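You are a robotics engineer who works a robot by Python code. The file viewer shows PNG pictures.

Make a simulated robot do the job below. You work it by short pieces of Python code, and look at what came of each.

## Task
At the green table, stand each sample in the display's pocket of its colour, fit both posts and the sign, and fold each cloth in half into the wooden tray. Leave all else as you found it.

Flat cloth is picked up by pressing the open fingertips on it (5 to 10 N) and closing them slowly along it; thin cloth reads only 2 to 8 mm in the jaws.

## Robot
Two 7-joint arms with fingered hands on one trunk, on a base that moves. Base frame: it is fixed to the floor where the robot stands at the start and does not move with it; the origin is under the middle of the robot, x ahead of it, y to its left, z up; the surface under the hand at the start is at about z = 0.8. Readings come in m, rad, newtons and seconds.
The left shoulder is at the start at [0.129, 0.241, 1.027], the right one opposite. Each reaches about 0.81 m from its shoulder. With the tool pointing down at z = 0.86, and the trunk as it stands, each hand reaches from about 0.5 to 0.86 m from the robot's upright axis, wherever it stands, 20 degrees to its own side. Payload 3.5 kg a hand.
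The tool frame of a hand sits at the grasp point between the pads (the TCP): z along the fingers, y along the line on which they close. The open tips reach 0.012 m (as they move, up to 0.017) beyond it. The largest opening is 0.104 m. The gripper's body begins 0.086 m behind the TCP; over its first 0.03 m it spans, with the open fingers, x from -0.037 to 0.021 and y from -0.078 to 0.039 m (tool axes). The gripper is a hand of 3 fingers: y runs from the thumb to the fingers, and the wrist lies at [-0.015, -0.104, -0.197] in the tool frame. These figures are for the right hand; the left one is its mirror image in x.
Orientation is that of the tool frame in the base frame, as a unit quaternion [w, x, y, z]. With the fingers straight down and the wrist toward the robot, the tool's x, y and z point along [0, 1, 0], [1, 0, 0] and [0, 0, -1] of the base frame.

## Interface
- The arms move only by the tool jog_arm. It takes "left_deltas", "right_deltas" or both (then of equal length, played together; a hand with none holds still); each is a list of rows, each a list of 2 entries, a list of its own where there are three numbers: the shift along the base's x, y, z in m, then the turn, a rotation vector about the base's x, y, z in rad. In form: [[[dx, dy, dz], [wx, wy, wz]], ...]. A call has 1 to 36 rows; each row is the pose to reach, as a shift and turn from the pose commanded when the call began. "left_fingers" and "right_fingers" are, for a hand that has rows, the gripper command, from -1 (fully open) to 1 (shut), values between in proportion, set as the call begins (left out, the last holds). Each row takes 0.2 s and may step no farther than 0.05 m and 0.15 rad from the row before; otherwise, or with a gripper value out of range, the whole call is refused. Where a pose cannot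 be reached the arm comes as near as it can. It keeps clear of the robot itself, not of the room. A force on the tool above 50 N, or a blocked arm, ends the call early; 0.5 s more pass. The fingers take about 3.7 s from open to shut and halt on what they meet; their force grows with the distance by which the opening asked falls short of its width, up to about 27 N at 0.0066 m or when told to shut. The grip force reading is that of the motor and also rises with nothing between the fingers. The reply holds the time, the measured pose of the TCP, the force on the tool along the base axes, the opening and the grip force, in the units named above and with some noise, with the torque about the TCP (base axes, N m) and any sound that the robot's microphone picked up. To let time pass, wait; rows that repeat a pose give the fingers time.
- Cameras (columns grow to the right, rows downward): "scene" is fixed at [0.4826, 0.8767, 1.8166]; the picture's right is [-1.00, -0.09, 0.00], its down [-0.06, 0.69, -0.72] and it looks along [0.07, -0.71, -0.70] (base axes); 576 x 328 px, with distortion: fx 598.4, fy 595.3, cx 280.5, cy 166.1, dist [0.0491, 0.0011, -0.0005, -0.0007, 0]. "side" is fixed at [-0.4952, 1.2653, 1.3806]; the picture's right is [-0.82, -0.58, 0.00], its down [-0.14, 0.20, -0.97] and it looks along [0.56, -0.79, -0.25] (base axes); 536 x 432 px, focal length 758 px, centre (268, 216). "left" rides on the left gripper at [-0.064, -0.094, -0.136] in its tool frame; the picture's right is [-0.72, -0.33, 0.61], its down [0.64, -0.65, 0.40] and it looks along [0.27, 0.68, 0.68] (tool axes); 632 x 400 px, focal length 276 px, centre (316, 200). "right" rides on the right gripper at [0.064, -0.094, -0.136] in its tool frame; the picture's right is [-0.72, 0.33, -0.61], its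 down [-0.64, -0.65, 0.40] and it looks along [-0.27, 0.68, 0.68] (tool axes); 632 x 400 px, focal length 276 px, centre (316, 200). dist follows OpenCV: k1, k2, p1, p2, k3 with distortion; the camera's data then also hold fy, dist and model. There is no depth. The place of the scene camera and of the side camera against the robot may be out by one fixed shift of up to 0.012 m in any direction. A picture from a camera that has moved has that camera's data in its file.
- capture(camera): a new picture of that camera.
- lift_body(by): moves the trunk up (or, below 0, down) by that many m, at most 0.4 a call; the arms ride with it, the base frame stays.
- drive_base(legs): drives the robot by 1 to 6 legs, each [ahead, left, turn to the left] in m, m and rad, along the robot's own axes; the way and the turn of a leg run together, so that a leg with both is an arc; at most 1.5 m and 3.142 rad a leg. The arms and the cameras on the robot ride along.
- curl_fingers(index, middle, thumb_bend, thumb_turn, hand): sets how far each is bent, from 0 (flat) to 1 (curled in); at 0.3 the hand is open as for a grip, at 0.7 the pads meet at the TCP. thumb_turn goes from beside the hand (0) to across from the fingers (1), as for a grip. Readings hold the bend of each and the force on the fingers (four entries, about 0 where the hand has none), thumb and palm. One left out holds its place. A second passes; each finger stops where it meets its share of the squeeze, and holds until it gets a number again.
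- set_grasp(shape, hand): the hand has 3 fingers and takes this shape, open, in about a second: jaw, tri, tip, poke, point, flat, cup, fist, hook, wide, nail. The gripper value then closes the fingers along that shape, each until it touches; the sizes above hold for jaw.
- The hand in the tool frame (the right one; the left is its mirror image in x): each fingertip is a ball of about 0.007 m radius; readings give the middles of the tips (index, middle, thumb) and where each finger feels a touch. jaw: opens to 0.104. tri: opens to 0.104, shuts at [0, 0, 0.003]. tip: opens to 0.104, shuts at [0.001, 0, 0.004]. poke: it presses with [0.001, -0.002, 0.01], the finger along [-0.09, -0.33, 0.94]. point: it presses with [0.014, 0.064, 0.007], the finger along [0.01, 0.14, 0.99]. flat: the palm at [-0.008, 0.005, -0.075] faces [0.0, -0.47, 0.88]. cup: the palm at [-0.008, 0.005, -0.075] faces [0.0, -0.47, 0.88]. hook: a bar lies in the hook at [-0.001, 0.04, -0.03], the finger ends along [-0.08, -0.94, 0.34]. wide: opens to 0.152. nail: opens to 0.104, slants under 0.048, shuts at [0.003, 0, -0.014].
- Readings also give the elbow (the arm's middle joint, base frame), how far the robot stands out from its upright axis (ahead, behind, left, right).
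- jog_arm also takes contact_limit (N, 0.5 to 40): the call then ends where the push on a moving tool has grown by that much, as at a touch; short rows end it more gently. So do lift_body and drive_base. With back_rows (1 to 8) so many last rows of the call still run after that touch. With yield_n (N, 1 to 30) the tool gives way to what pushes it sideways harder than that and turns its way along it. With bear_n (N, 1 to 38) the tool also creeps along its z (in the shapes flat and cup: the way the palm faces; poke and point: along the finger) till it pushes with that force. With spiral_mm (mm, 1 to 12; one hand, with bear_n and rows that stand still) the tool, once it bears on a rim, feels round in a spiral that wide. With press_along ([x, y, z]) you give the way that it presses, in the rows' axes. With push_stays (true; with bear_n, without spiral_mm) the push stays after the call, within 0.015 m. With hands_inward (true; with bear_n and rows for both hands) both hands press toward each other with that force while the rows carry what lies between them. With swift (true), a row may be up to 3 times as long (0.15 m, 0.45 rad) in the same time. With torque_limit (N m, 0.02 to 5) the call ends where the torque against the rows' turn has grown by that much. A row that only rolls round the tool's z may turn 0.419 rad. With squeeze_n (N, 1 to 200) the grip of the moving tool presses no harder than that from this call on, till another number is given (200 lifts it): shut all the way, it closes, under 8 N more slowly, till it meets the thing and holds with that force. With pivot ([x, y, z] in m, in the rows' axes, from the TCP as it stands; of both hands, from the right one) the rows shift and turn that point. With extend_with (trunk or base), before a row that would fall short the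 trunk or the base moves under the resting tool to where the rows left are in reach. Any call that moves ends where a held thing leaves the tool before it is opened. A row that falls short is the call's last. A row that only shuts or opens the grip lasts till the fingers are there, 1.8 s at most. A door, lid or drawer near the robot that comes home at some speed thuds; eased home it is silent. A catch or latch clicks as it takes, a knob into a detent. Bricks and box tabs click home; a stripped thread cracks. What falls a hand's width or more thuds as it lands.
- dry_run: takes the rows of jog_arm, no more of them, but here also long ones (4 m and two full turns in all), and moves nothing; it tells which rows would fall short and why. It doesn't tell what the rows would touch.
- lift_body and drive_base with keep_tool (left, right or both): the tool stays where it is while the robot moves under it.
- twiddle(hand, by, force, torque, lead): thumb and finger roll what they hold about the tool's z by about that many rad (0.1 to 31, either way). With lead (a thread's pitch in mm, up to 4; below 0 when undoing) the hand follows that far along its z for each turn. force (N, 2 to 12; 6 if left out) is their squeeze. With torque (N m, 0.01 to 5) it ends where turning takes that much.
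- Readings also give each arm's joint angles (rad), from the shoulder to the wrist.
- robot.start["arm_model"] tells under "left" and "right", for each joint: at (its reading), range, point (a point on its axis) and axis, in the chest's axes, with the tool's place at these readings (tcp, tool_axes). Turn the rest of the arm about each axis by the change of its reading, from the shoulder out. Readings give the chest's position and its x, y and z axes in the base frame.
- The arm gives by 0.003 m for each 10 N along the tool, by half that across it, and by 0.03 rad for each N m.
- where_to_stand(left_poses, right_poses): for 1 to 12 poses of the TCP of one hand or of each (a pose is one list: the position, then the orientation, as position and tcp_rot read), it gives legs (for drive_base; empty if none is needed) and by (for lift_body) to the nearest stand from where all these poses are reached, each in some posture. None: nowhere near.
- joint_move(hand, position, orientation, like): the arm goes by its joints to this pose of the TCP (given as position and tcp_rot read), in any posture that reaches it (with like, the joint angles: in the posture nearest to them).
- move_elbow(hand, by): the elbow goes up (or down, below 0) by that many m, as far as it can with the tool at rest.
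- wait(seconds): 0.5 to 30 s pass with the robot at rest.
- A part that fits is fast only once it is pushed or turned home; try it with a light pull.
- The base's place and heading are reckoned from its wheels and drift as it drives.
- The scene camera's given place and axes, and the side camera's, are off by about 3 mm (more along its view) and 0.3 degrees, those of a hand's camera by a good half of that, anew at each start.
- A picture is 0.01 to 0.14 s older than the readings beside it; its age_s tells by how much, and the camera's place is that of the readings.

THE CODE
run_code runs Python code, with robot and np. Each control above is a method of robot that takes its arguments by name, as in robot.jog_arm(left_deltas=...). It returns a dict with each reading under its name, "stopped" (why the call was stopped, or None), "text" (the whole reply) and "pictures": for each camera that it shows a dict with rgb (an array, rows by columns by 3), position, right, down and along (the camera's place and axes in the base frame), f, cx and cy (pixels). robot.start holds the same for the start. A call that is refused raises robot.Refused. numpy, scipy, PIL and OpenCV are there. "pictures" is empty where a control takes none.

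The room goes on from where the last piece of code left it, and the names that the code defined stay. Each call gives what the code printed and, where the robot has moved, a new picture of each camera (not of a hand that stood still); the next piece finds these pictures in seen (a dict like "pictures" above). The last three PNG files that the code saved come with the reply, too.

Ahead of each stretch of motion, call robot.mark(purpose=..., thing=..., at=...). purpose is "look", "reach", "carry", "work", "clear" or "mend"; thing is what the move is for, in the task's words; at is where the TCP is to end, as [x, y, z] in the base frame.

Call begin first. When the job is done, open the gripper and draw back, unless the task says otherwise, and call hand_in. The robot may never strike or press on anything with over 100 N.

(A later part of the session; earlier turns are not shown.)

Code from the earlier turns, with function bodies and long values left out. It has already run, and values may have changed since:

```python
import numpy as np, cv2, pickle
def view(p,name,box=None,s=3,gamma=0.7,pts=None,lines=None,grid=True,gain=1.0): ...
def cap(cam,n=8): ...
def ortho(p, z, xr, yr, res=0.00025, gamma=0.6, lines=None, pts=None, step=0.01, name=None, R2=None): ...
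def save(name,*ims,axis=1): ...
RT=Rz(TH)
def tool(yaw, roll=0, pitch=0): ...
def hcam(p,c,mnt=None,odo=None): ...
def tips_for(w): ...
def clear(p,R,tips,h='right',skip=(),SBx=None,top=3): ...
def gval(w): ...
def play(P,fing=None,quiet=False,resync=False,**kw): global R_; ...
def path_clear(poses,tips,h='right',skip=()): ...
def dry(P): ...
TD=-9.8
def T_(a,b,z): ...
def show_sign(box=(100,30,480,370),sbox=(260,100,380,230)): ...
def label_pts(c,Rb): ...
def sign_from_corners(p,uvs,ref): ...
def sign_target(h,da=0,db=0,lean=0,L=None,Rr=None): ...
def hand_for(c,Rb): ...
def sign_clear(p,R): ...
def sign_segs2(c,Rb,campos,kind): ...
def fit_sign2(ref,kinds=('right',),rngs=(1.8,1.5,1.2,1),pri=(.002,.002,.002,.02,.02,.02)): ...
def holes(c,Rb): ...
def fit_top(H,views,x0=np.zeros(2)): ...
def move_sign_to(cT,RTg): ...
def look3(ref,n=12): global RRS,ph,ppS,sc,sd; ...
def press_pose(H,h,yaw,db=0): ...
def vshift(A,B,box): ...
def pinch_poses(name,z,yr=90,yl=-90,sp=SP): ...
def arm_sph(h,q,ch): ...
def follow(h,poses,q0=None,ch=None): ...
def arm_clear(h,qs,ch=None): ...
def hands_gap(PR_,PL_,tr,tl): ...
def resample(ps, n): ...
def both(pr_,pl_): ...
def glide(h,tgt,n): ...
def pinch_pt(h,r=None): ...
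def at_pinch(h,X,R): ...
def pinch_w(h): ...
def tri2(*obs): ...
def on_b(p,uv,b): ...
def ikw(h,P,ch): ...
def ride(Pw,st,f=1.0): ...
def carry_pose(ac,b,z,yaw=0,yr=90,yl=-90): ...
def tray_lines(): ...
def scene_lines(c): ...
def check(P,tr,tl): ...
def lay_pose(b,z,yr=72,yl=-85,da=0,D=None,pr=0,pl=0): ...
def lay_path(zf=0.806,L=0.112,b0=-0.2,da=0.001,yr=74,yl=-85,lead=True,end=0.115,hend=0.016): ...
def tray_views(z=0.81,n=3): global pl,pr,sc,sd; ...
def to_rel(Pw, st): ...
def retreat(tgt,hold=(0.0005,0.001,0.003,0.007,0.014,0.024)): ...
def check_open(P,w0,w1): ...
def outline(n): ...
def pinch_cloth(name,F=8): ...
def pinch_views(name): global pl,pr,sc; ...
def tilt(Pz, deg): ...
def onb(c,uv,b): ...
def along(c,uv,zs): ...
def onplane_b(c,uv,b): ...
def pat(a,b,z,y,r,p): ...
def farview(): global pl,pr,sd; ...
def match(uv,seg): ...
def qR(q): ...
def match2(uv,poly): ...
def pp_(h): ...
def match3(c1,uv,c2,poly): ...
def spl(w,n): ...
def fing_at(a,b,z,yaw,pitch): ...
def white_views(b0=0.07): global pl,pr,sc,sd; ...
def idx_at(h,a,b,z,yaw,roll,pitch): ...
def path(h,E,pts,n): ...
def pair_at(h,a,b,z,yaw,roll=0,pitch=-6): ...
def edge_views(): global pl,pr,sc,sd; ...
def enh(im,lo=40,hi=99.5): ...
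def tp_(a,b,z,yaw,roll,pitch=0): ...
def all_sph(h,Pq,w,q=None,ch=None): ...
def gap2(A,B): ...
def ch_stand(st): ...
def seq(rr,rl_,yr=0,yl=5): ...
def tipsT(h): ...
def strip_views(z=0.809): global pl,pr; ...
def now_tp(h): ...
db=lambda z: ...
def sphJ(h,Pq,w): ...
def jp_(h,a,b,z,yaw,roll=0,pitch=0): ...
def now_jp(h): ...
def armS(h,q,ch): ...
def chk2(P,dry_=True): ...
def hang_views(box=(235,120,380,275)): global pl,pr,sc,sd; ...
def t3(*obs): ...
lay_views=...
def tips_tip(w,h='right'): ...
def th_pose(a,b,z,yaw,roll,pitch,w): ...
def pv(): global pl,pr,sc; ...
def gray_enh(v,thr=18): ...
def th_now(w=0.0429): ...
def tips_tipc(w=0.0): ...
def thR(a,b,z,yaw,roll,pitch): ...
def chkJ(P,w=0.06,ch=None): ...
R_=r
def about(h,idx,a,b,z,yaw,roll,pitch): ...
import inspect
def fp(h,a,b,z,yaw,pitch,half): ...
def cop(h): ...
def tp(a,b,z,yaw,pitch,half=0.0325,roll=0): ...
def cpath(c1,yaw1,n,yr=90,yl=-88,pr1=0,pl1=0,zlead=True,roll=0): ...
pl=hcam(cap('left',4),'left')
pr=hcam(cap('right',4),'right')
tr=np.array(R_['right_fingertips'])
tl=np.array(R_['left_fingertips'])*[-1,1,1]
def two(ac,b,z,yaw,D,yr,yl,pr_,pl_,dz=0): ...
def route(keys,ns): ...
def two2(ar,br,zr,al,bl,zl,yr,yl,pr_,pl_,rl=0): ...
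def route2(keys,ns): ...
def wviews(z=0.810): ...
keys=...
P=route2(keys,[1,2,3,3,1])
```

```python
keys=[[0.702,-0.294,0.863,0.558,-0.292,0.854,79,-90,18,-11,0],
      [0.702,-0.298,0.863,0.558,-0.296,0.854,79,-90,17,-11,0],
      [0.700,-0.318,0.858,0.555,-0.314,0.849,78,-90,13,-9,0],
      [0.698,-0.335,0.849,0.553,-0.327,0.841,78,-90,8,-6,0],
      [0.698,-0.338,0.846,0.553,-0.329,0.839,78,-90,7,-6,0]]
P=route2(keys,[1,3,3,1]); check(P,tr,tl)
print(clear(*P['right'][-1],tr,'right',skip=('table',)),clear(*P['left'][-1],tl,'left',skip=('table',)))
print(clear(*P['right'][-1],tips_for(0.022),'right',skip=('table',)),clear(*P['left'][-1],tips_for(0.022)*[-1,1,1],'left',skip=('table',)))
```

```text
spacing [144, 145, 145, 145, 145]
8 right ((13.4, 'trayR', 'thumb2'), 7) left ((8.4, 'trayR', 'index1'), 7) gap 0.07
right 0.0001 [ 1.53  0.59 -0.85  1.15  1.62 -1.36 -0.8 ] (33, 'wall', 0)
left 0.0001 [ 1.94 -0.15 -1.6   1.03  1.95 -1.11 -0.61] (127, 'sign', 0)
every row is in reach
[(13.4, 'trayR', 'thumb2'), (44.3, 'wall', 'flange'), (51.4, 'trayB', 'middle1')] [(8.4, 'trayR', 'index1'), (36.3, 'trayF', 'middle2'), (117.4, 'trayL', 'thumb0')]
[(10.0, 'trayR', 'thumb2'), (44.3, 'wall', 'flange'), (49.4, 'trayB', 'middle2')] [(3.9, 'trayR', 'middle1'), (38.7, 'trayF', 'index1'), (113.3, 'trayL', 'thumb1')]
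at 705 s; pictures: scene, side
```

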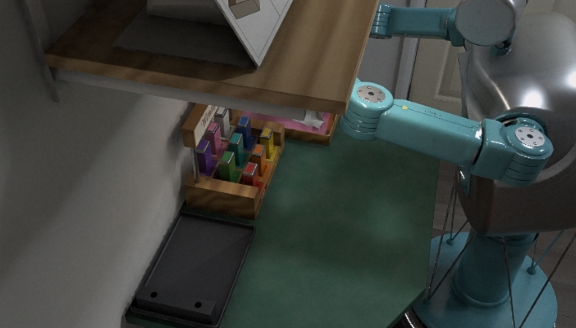

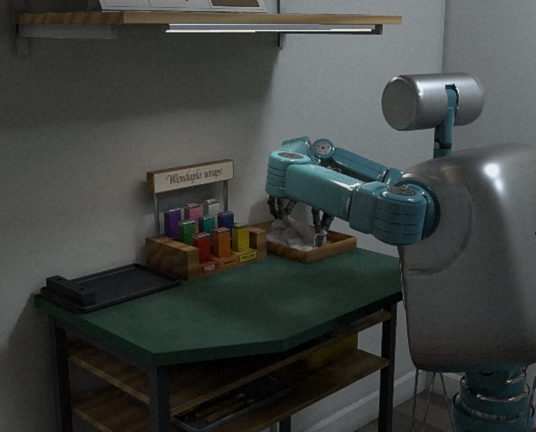

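```python
keys[3][9]=-3; keys[4][9]=-2; keys[2][9]=-7
P=route2(keys,[1,3,3,1]); check(P,tr,tl)
robot.mark(purpose='work',thing='white cloth',at=P['right'][-1][0].round(3).tolist())
play(P)
print(pinch_w('right')@RT,pinch_w('left')@RT)
def wviews(z=0.812,b=(-0.38,-0.18)):
    lay_views(z)
    save('b.png',*[ortho(c,z,(0.49,0.78),b,res=0.0003,R2=RT,step=0.02) for c in(pr,pl)])
    save('c.png',view(pr,None,(0,70,350,400),s=2.8,gamma=0.5),view(pl,None,(180,170,520,400),s=2.9,gamma=0.5))
wviews()
```

```text
spacing [144, 145, 145, 145, 145]
8 right ((13.4, 'trayR', 'thumb2'), 7) left ((9.7, 'trayR', 'index1'), 7) gap 0.07
right 0.0001 [ 1.53  0.59 -0.85  1.15  1.62 -1.36 -0.8 ] (33, 'wall', 0)
left 0.0001 [ 1.92 -0.1  -1.58  1.08  1.95 -1.06 -0.63] (122, 'blockR', 7)
every row is in reach
right err mm [ 0.6 -0.2 -0.5] deg [-0.34  0.03 -0.14]
left err mm [-0.1 -0.   0.3] deg [ 0.05 -0.29  0.16]
t 707.0 stopped None
right p [0.6318, -0.4513, 0.8496] F [-0.1, 1.0, -0.3] M [-0.08, 0.03, 0.01] w 0.0 gf 14.8 bend [0.71, 0.72, 0.63, 1.0] ff [0.1, 0.0, 0.0, 0.1, 0.0, 0.0]
left p [0.4872, -0.4185, 0.8417] F [0.0, 0.0, 0.7] M [0.01, -0.07, 0.03] w 0.0045 gf 15.2 bend [0.66, 0.68, 0.7, 1.0] ff [0.0, 0.1, 0.0, 0.0, 0.0, 0.0]
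left joints allow a turn about the tool's z of: [0.524, -1.92] | right joints allow a turn about the tool's z of: [1.222, -0.524]
[ 0.698 -0.338  0.846] [ 0.553 -0.329  0.839]
at 707 s; pictures: scene, right, left, side, a.png, b.png, c.png
```

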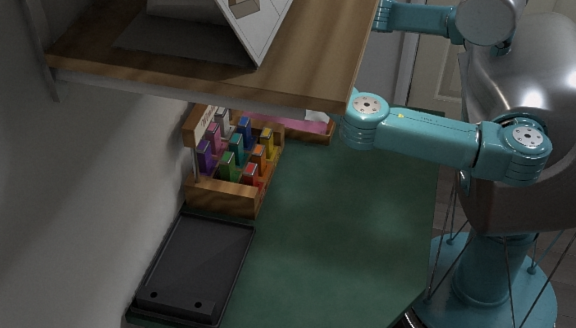

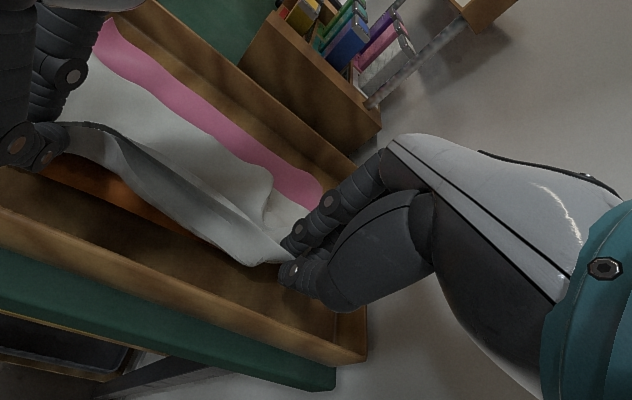

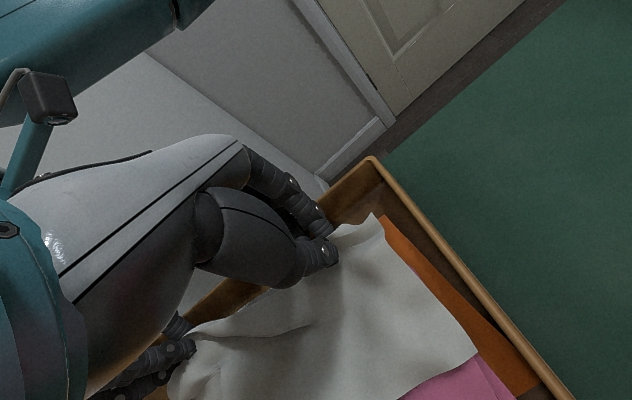

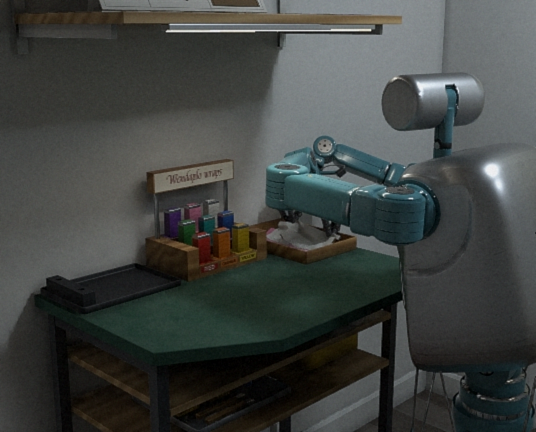

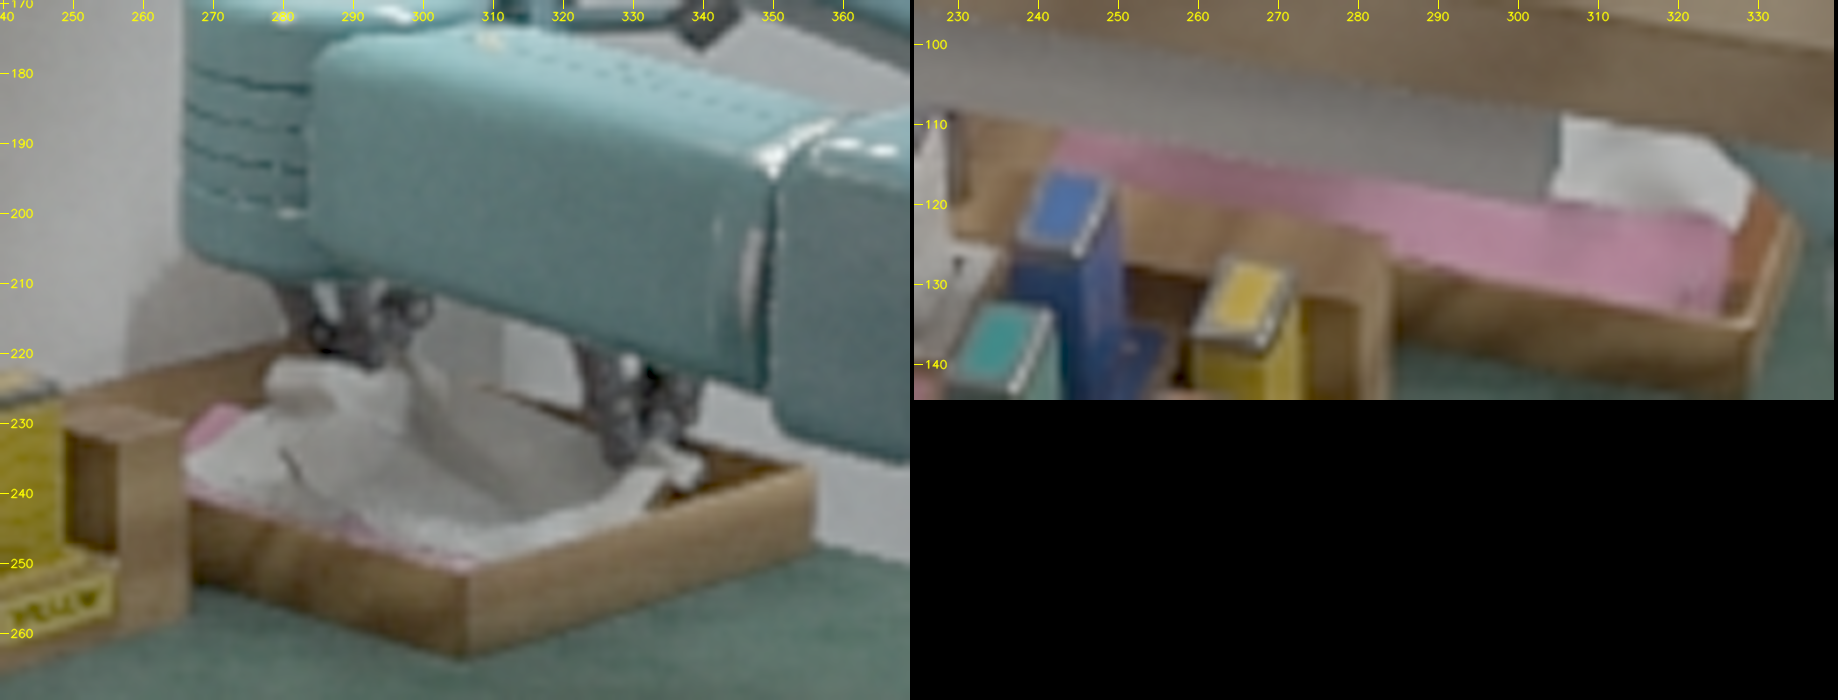

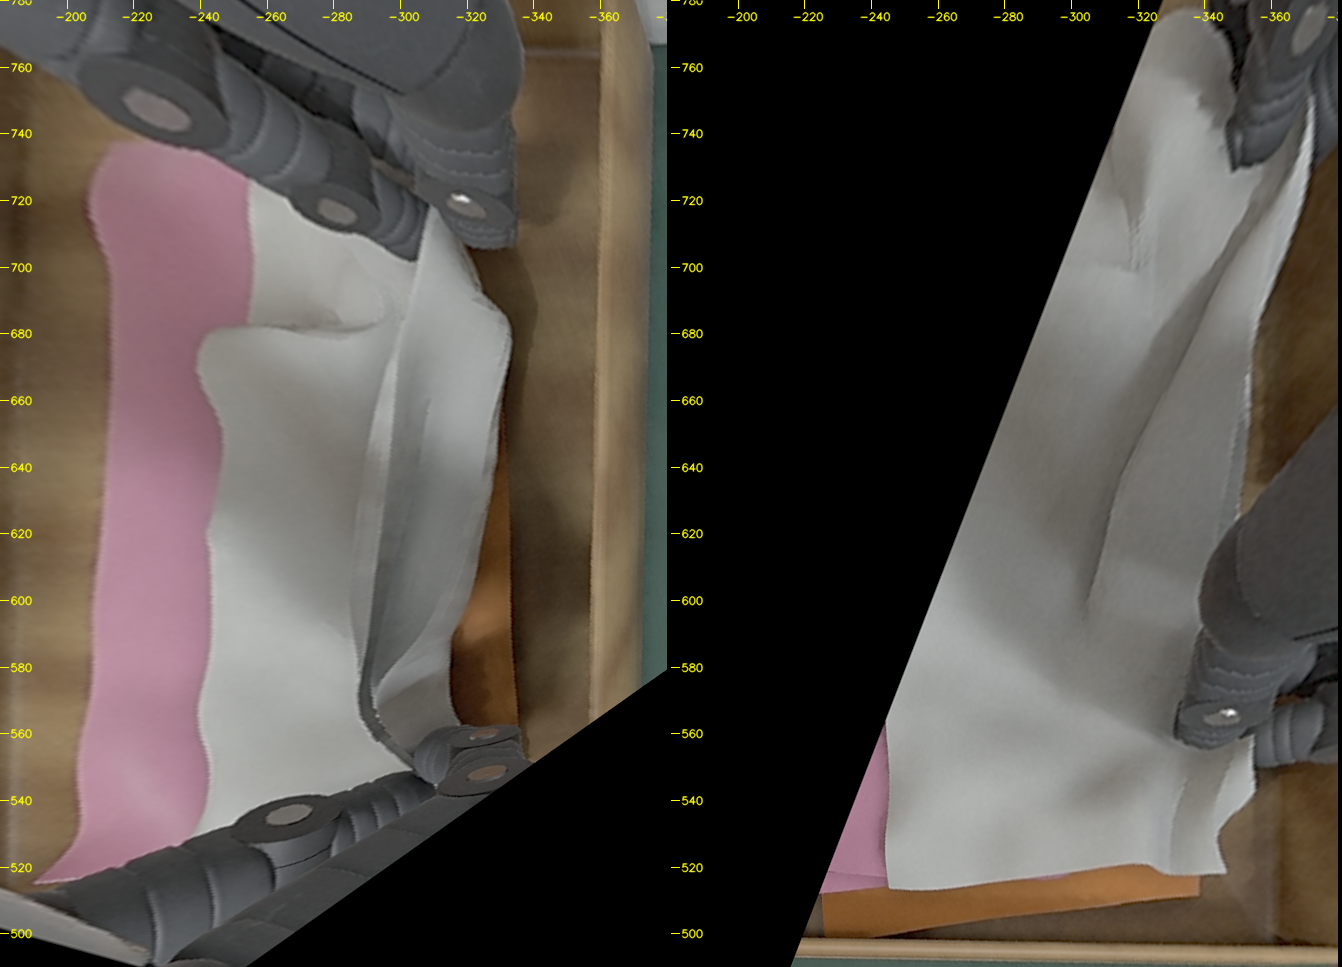

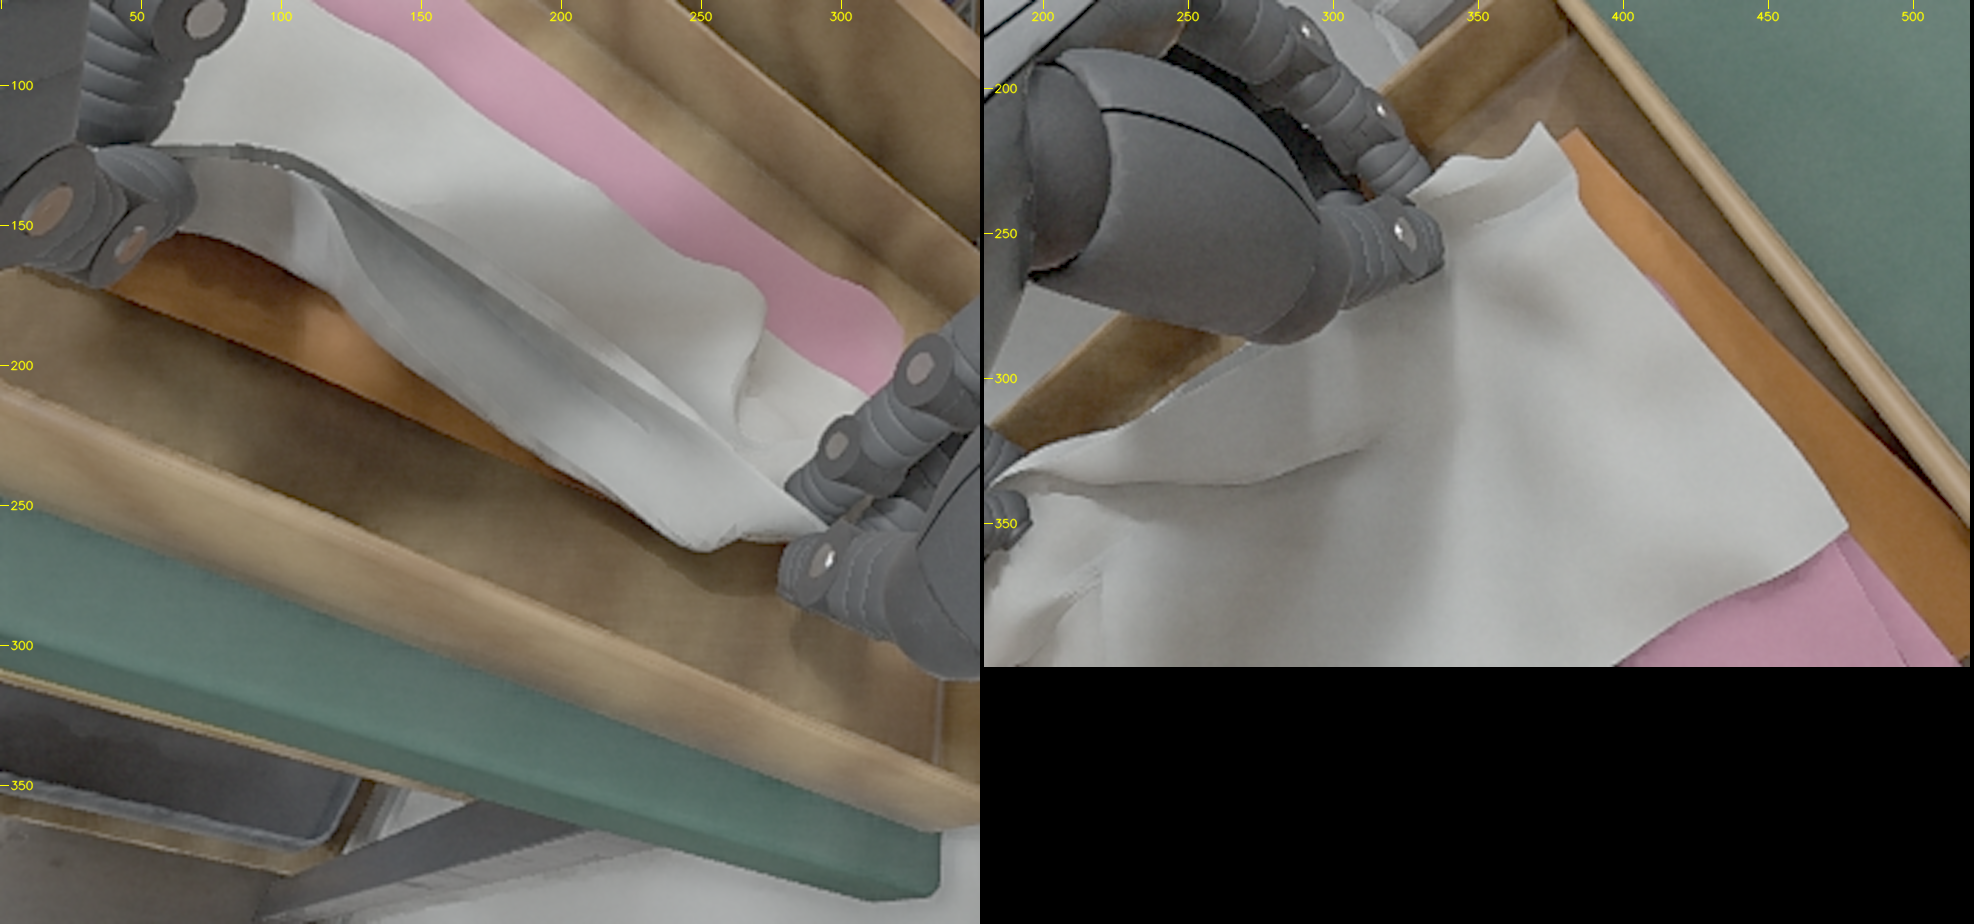

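```python
keys=[[0.698,-0.338,0.846,0.553,-0.329,0.839,78,-90,7,-2,0],[0.698,-0.337,0.841,0.553,-0.328,0.835,78,-90,6,-1,0],[0.698,-0.334,0.835,0.553,-0.325,0.829,78,-90,4,1,0]]
P1=route2(keys,[1,2]); check(P1,tr,tl)
keys=[keys[-1],[0.698,-0.333,0.835,0.553,-0.323,0.829,78,-90,4,1,0],[0.698,-0.329,0.837,0.553,-0.318,0.832,78,-90,4,1,0],[0.697,-0.327,0.850,0.553,-0.316,0.846,78,-90,4,1,0],[0.694,-0.320,0.890,0.555,-0.310,0.888,79,-90,5,0,0],[0.690,-0.312,0.918,0.558,-0.300,0.918,80,-90,6,-2,0],[0.690,-0.311,0.920,0.558,-0.299,0.920,80,-90,6,-2,0]]
P2=route2(keys,[1,3,2,3,2,1])
for h in P2:
    print(h,[clear(p,R,tips_for(min(0.026,0.005+0.028*0.2*(i+1)))*([1,1,1] if h=='right' else [-1,1,1]),h,skip=('table',),top=1)[0][0] for i,(p,R) in enumerate(P2[h])])
print(dry({h:P1[h]+P2[h] for h in P1}))
```

```text
spacing [145, 145]
3 right ((9.4, 'trayR', 'thumb2'), 2) left ((8.5, 'trayR', 'index1'), 0) gap 0.076
right 0.0001 [ 1.54  0.56 -0.87  1.14  1.58 -1.37 -0.79] (32, 'wall', 1)
left 0.0001 [ 1.87 -0.05 -1.56  1.13  1.93 -1.02 -0.64] (104, 'blockR', 2)
every row is in reach
spacing [145, 146, 146, 144, 142, 135, 133]
right [10.4, 10.2, 10.1, 10.5, 14.1, 20.0, 28.3, 40.7, 44.9, 46.4, 47.5, 47.5]
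left [10.1, 10.2, 10.2, 10.7, 13.7, 19.7, 29.4, 42.6, 56.4, 73.9, 86.5, 88.7]
every row is in reach
at 707 s; pictures: scene, side
```

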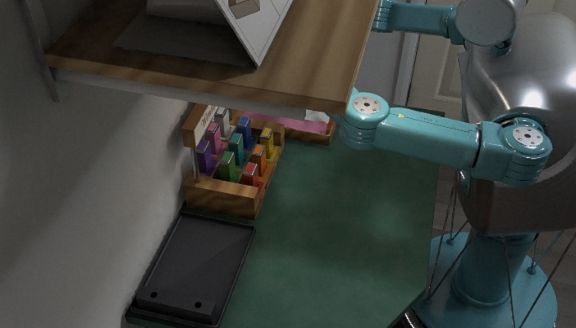

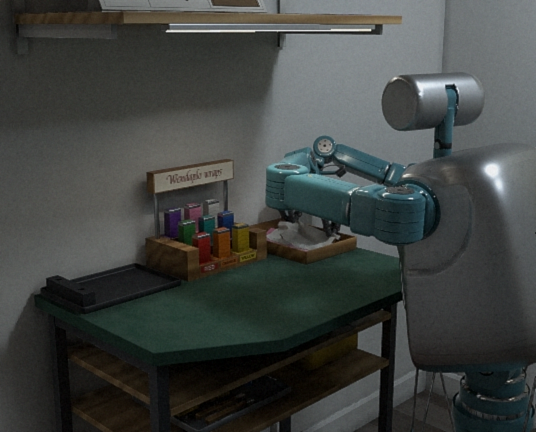

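```python
robot.mark(purpose='work',thing='white cloth',at=P1['right'][-1][0].round(3).tolist())
play(P1,quiet=True)
robot.mark(purpose='clear',thing='white cloth',at=P2['right'][-1][0].round(3).tolist())
play(P2,{'right':gval(0.026),'left':gval(0.026)})
wviews(0.815)
```

```text
right err mm [ 0.1 -0.1 -0.1] deg [-0.44 -0.14 -0.15]
left err mm [ 0.8 -0.1  0.3] deg [ 0.17 -0.19  0.16]
t 711.2 stopped None
right p [0.6278, -0.4231, 0.9239] F [-0.2, 0.4, -0.5] M [-0.01, -0.05, -0.05] w 0.0243 gf 0.1 bend [0.6, 0.6, 0.61, 1.0] ff [0.0, 0.0, 0.0, 0.1, 0.0, 0.0]
left p [0.4982, -0.3899, 0.9227] F [-0.4, -0.9, 0.1] M [0.09, -0.04, 0.0] w 0.0255 gf 0.1 bend [0.6, 0.6, 0.61, 1.0] ff [0.0, 0.0, 0.0, 0.1, 0.0, 0.0]
left joints allow a turn about the tool's z of: [0.524, -2.094] | right joints allow a turn about the tool's z of: [1.222, -0.524]
at 711 s; pictures: scene, right, left, side, a.png, b.png, c.png
```

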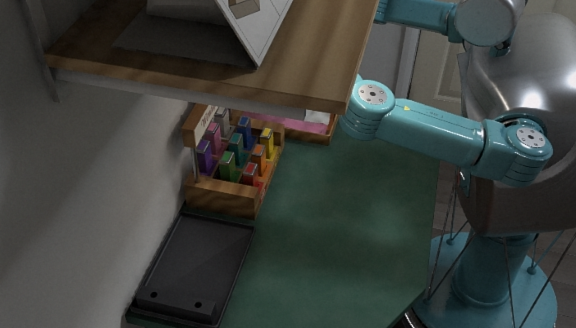

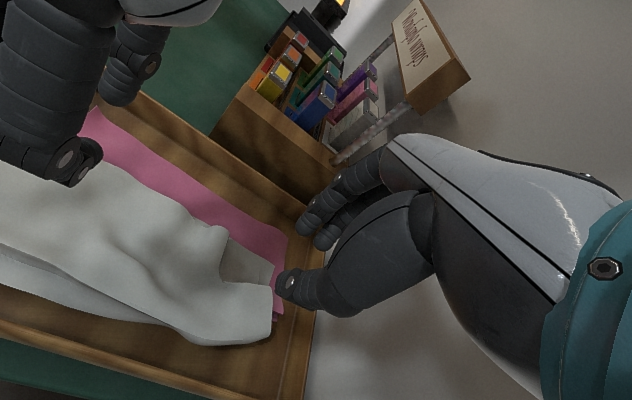

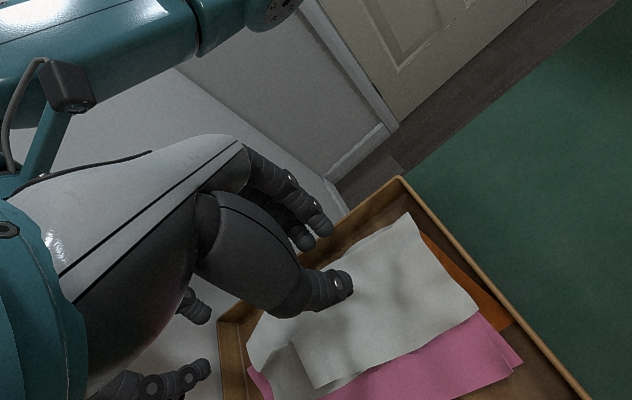

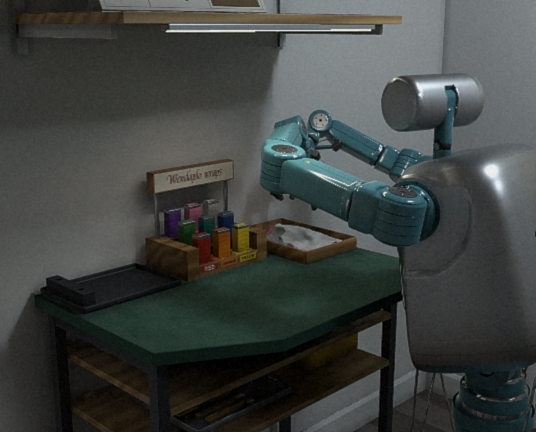

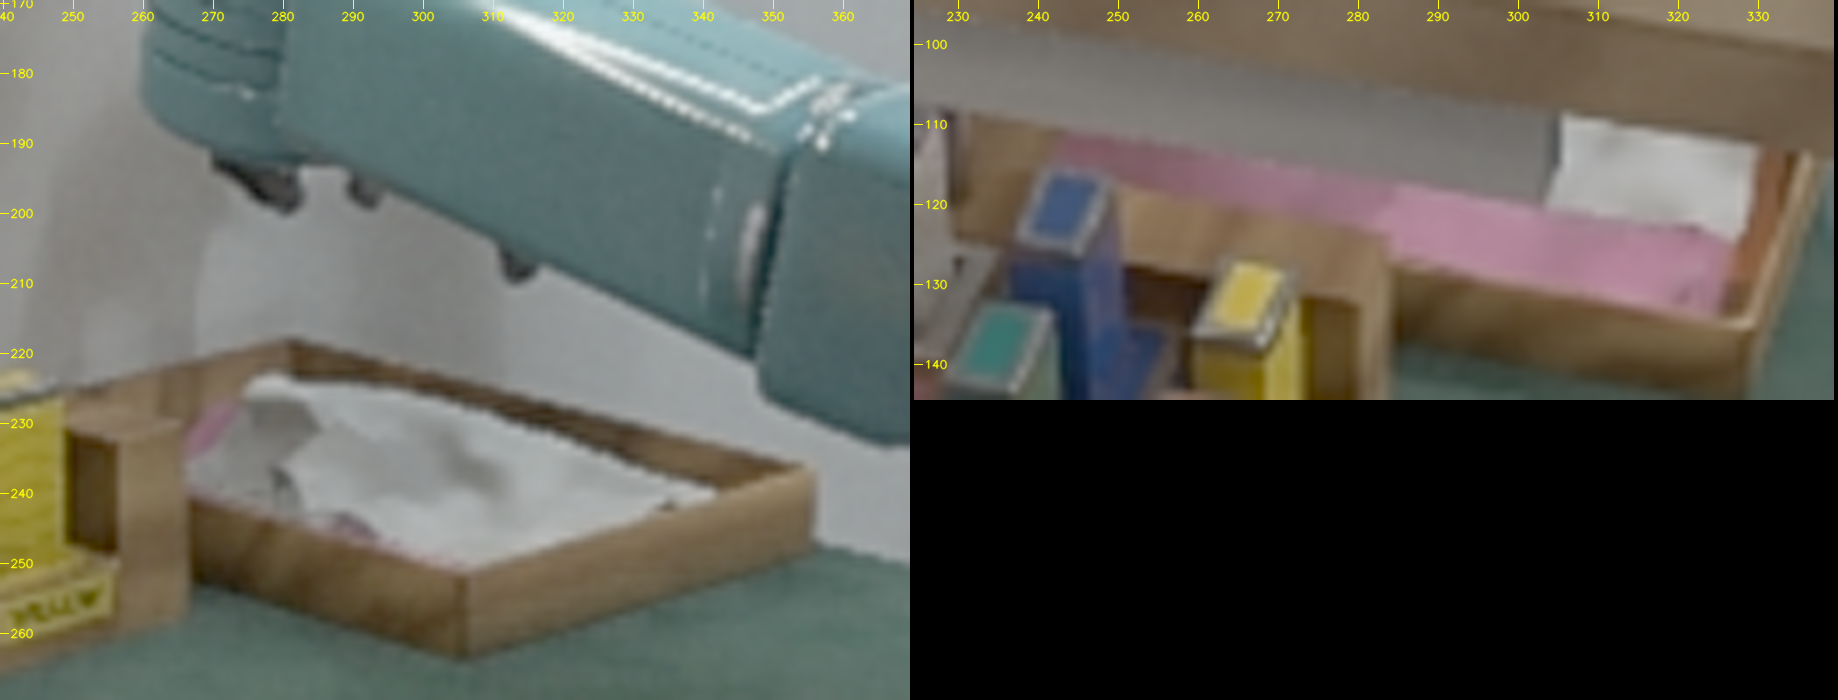

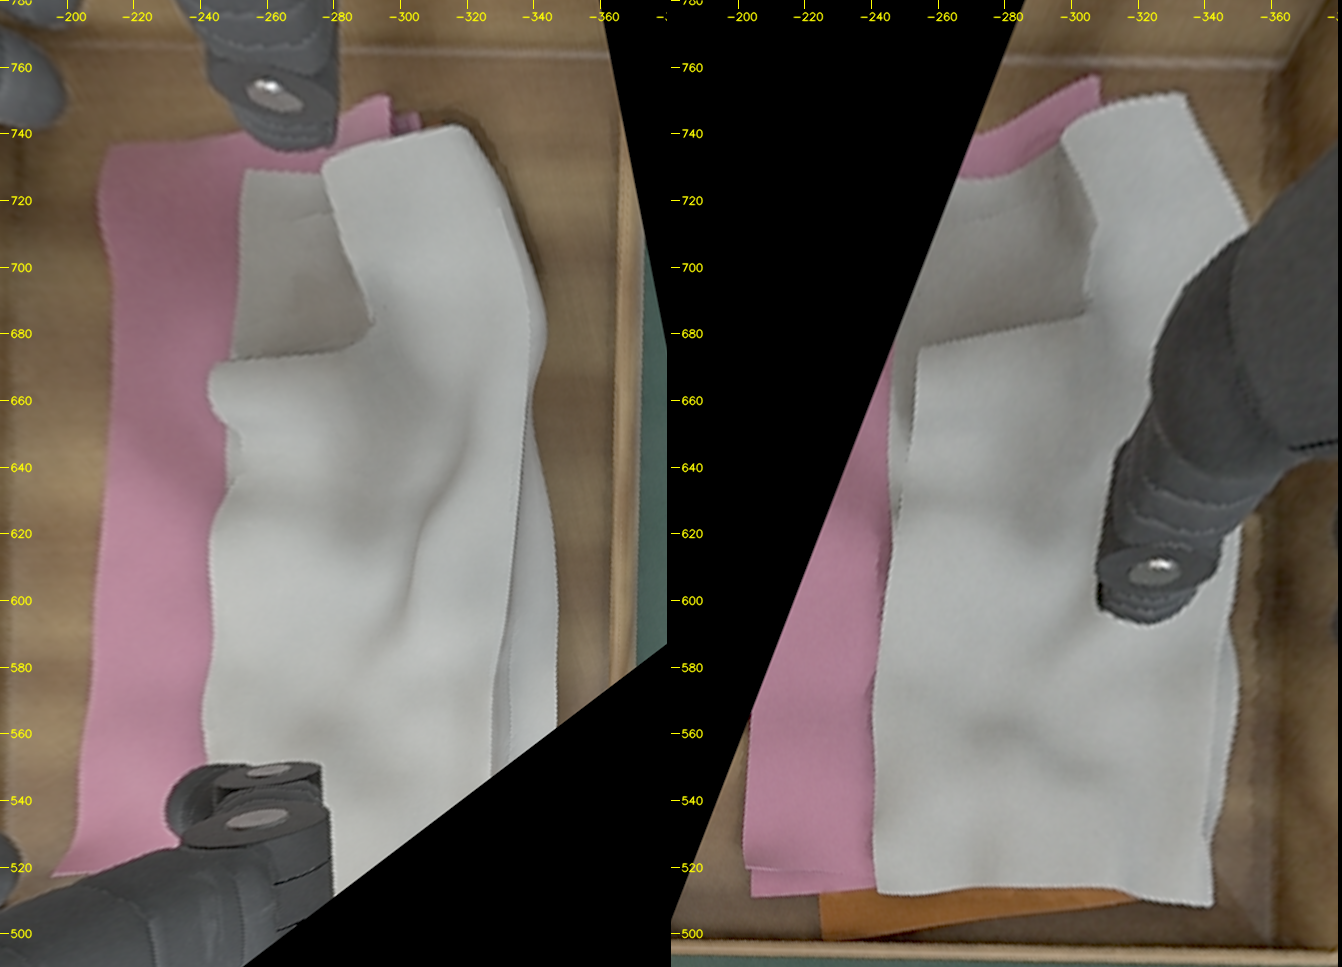

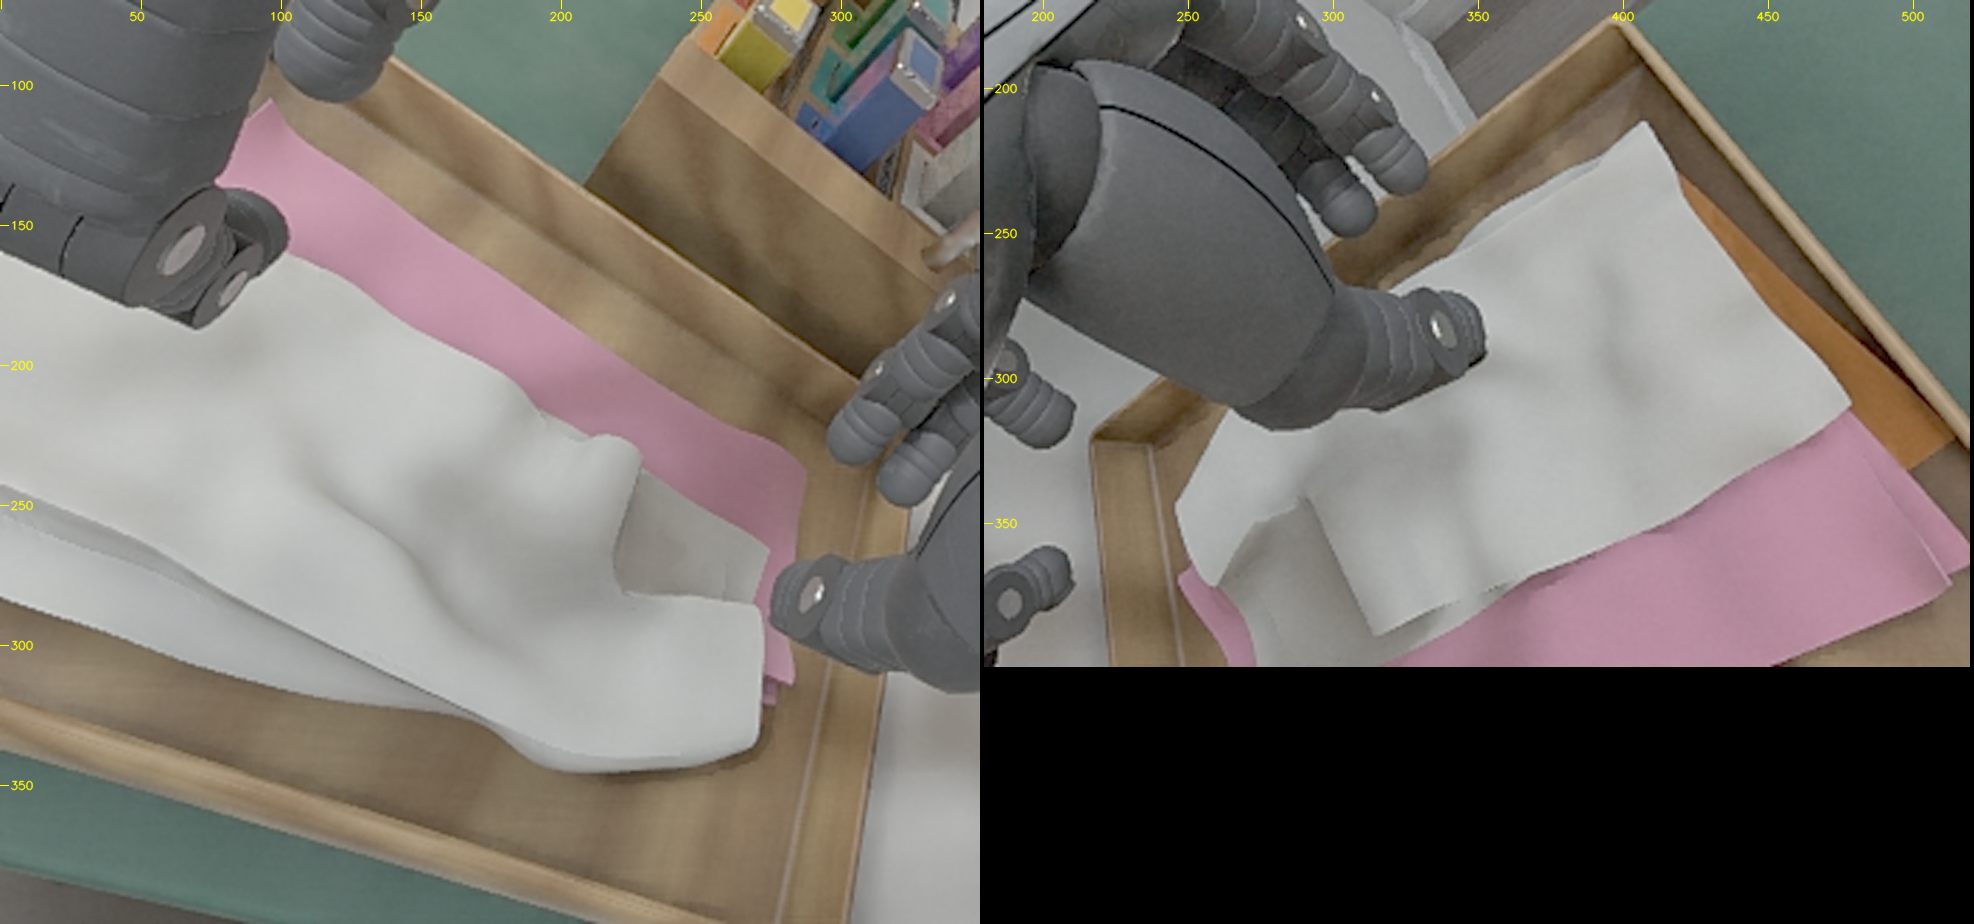

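```python
pr=hcam(cap('right',8),'right'); pl=hcam(cap('left',8),'left')
import cv2
from PIL import Image
def enh(c,box,s,lo=None,hi=None):
    im=np.array(c['rgb'],np.float32)[box[1]:box[3],box[0]:box[2]]
    g=im.mean(2); lo=np.percentile(g,3) if lo is None else lo; hi=np.percentile(g,99.5) if hi is None else hi
    im=np.clip((im-lo)/(hi-lo),0,1)*255
    return cv2.resize(im,None,fx=s,fy=s,interpolation=cv2.INTER_CUBIC).clip(0,255).astype(np.uint8)
Image.fromarray(enh(pr,(170,195,300,350),7)).save('a.png')
Image.fromarray(enh(pl,(235,310,390,400),9)).save('b.png')
Image.fromarray(enh(pl,(380,200,510,360),7)).save('c.png')
```

```text
at 711 s; pictures: a.png, b.png, c.png
```

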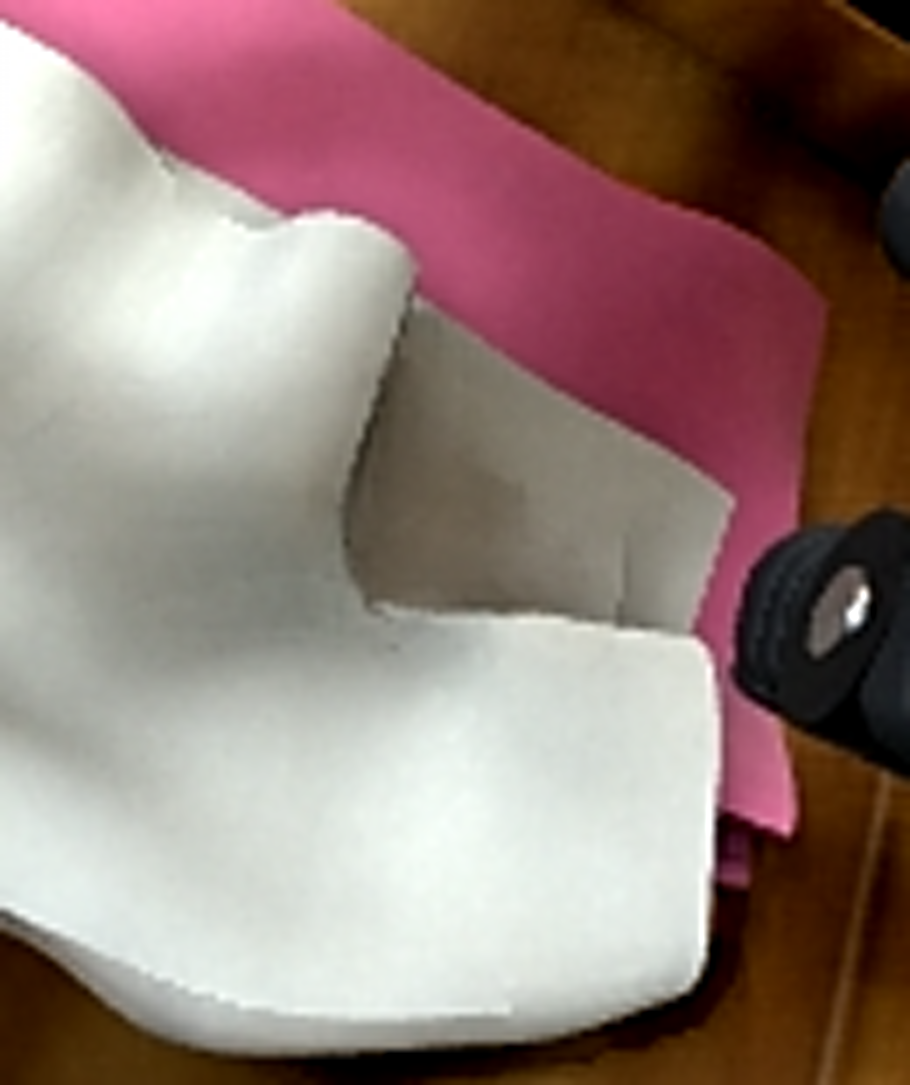

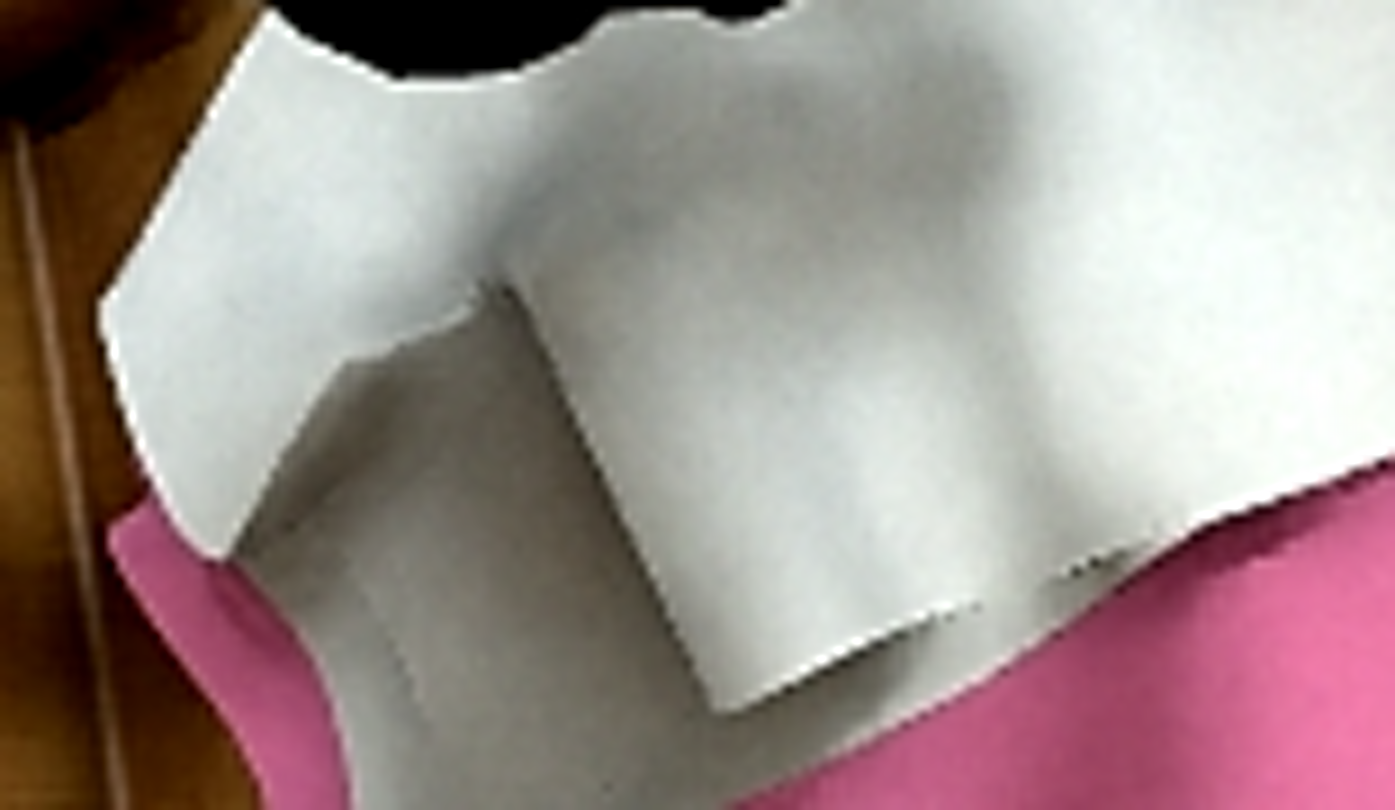

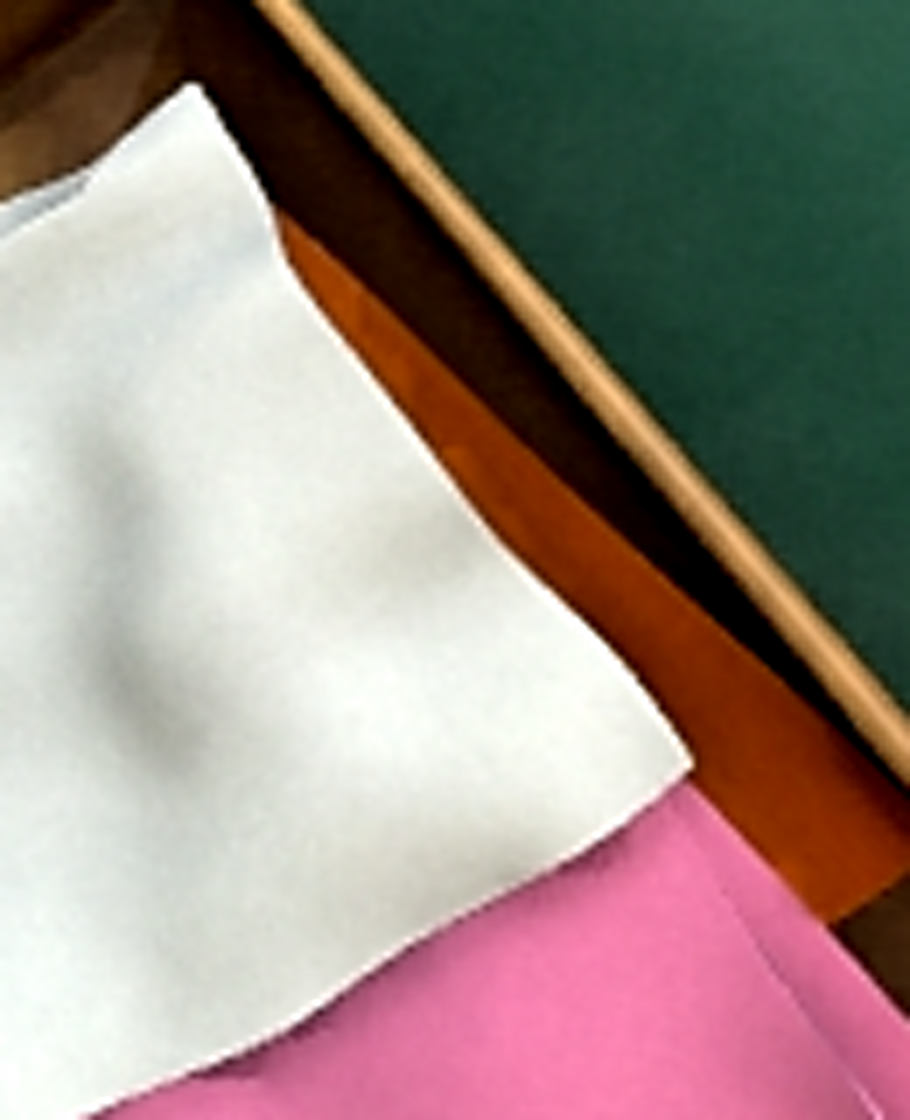

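```python
print('shelf tip',t3((pr,(271,287)),(pl,(259.5,371.5))),'tunnel tip',t3((pr,(229,232)),(pl,(315,389))),'notch',t3((pr,(223,282)),(pl,(290,341))),'fold end',t3((pr,(269,335)),(pl,(246,344))))
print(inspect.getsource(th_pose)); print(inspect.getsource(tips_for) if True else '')
print(np.array(R_['right_fingertips']),np.array(R_['left_fingertips']))
```

```text
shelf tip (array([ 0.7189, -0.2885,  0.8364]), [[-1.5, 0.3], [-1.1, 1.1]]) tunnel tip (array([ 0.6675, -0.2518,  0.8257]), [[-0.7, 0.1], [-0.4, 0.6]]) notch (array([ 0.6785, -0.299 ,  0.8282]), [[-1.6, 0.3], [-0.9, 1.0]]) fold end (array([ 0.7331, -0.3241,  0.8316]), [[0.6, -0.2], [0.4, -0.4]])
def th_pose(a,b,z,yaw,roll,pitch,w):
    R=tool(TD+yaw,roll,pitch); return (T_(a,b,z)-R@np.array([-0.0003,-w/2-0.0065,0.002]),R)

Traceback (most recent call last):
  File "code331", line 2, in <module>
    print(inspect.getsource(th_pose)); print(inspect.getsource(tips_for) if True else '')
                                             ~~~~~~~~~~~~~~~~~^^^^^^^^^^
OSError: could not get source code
at 711 s; pictures: none, as the robot has not moved
```

```python
def thR(a,b,z,yaw=62,roll=0,pitch=14,w=0.040):
    R=tool(TD+yaw,roll,pitch); return (T_(a,b,z)-R@np.array([0.0,-w/2-0.0075,0.003]),R)
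def thL(a,b,z,yaw=-88,roll=0,pitch=20,w=0.062):
    R=tool(TD+yaw,roll,pitch); return (T_(a,b,z)-R@np.array([0.0,-w/2-0.0075,0.0025]),R)
ER=thR(0.699,-0.268,0.826); EL=thL(0.524,-0.253,0.823)
Pr=path('right',ER,[(thR(0.697,-0.270,0.868)[0]@RT).tolist()],10); Pl=path('left',EL,[(thL(0.528,-0.255,0.868)[0]@RT).tolist()],10)
Sr=[thR(0.699+0.020*x,-0.268+0.004*x,0.820) for x in(0,0.5,1)]; Sl_=[thL(0.524+0.020*x,-0.253-0.016*x,0.817) for x in(0,0.5,1)]
P={'right':Pr+Sr,'left':Pl+Sl_}
print(chkJ(P,0.062))
print(path_clear(P['right'],tips_for(0.040),skip=('table',)),clear(*Sr[-1],tips_for(0.040),'right',skip=('table',)),clear(*Sl_[-1],tips_for(0.062)*[-1,1,1],'left',skip=('table',)))
for E,w,m in((Sr[-1],0.04,[1,1,1]),(Sl_[-1],0.062,[-1,1,1])): print((np.array([E[0]+E[1]@x for x in tips_for(w)*m])@RT).round(4))
```

```text
gap 30 ik 0.0001 0.0001 [ 1.48  0.46 -0.91  1.2   1.4  -1.02 -0.44] [ 1.7   0.19 -1.46  1.39  1.99 -0.78 -0.75] (34, 'wall', 12) (51, 'blockR', 12)
((3.2, 'trayB', 'middle2'), 12) ((15.4, 'trayR', 'middle2'), 12)
every row is in reach
True
((6.2, 'trayB', 'middle2'), 12) [(6.2, 'trayB', 'middle2'), (9.1, 'wall', 'middle0'), (25.4, 'trayL', 'index1')] [(15.4, 'trayR', 'middle2'), (35.4, 'trayF', 'thumb1'), (61.0, 'blockR', 'flange')]
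[[ 0.7386 -0.2143  0.8322]
 [ 0.7538 -0.222   0.8312]
 [ 0.7191 -0.2638  0.819 ]]
[[ 0.5405 -0.3416  0.8418]
 [ 0.5575 -0.3413  0.8408]
 [ 0.544  -0.2695  0.8156]]
at 711 s; pictures: scene, side
```

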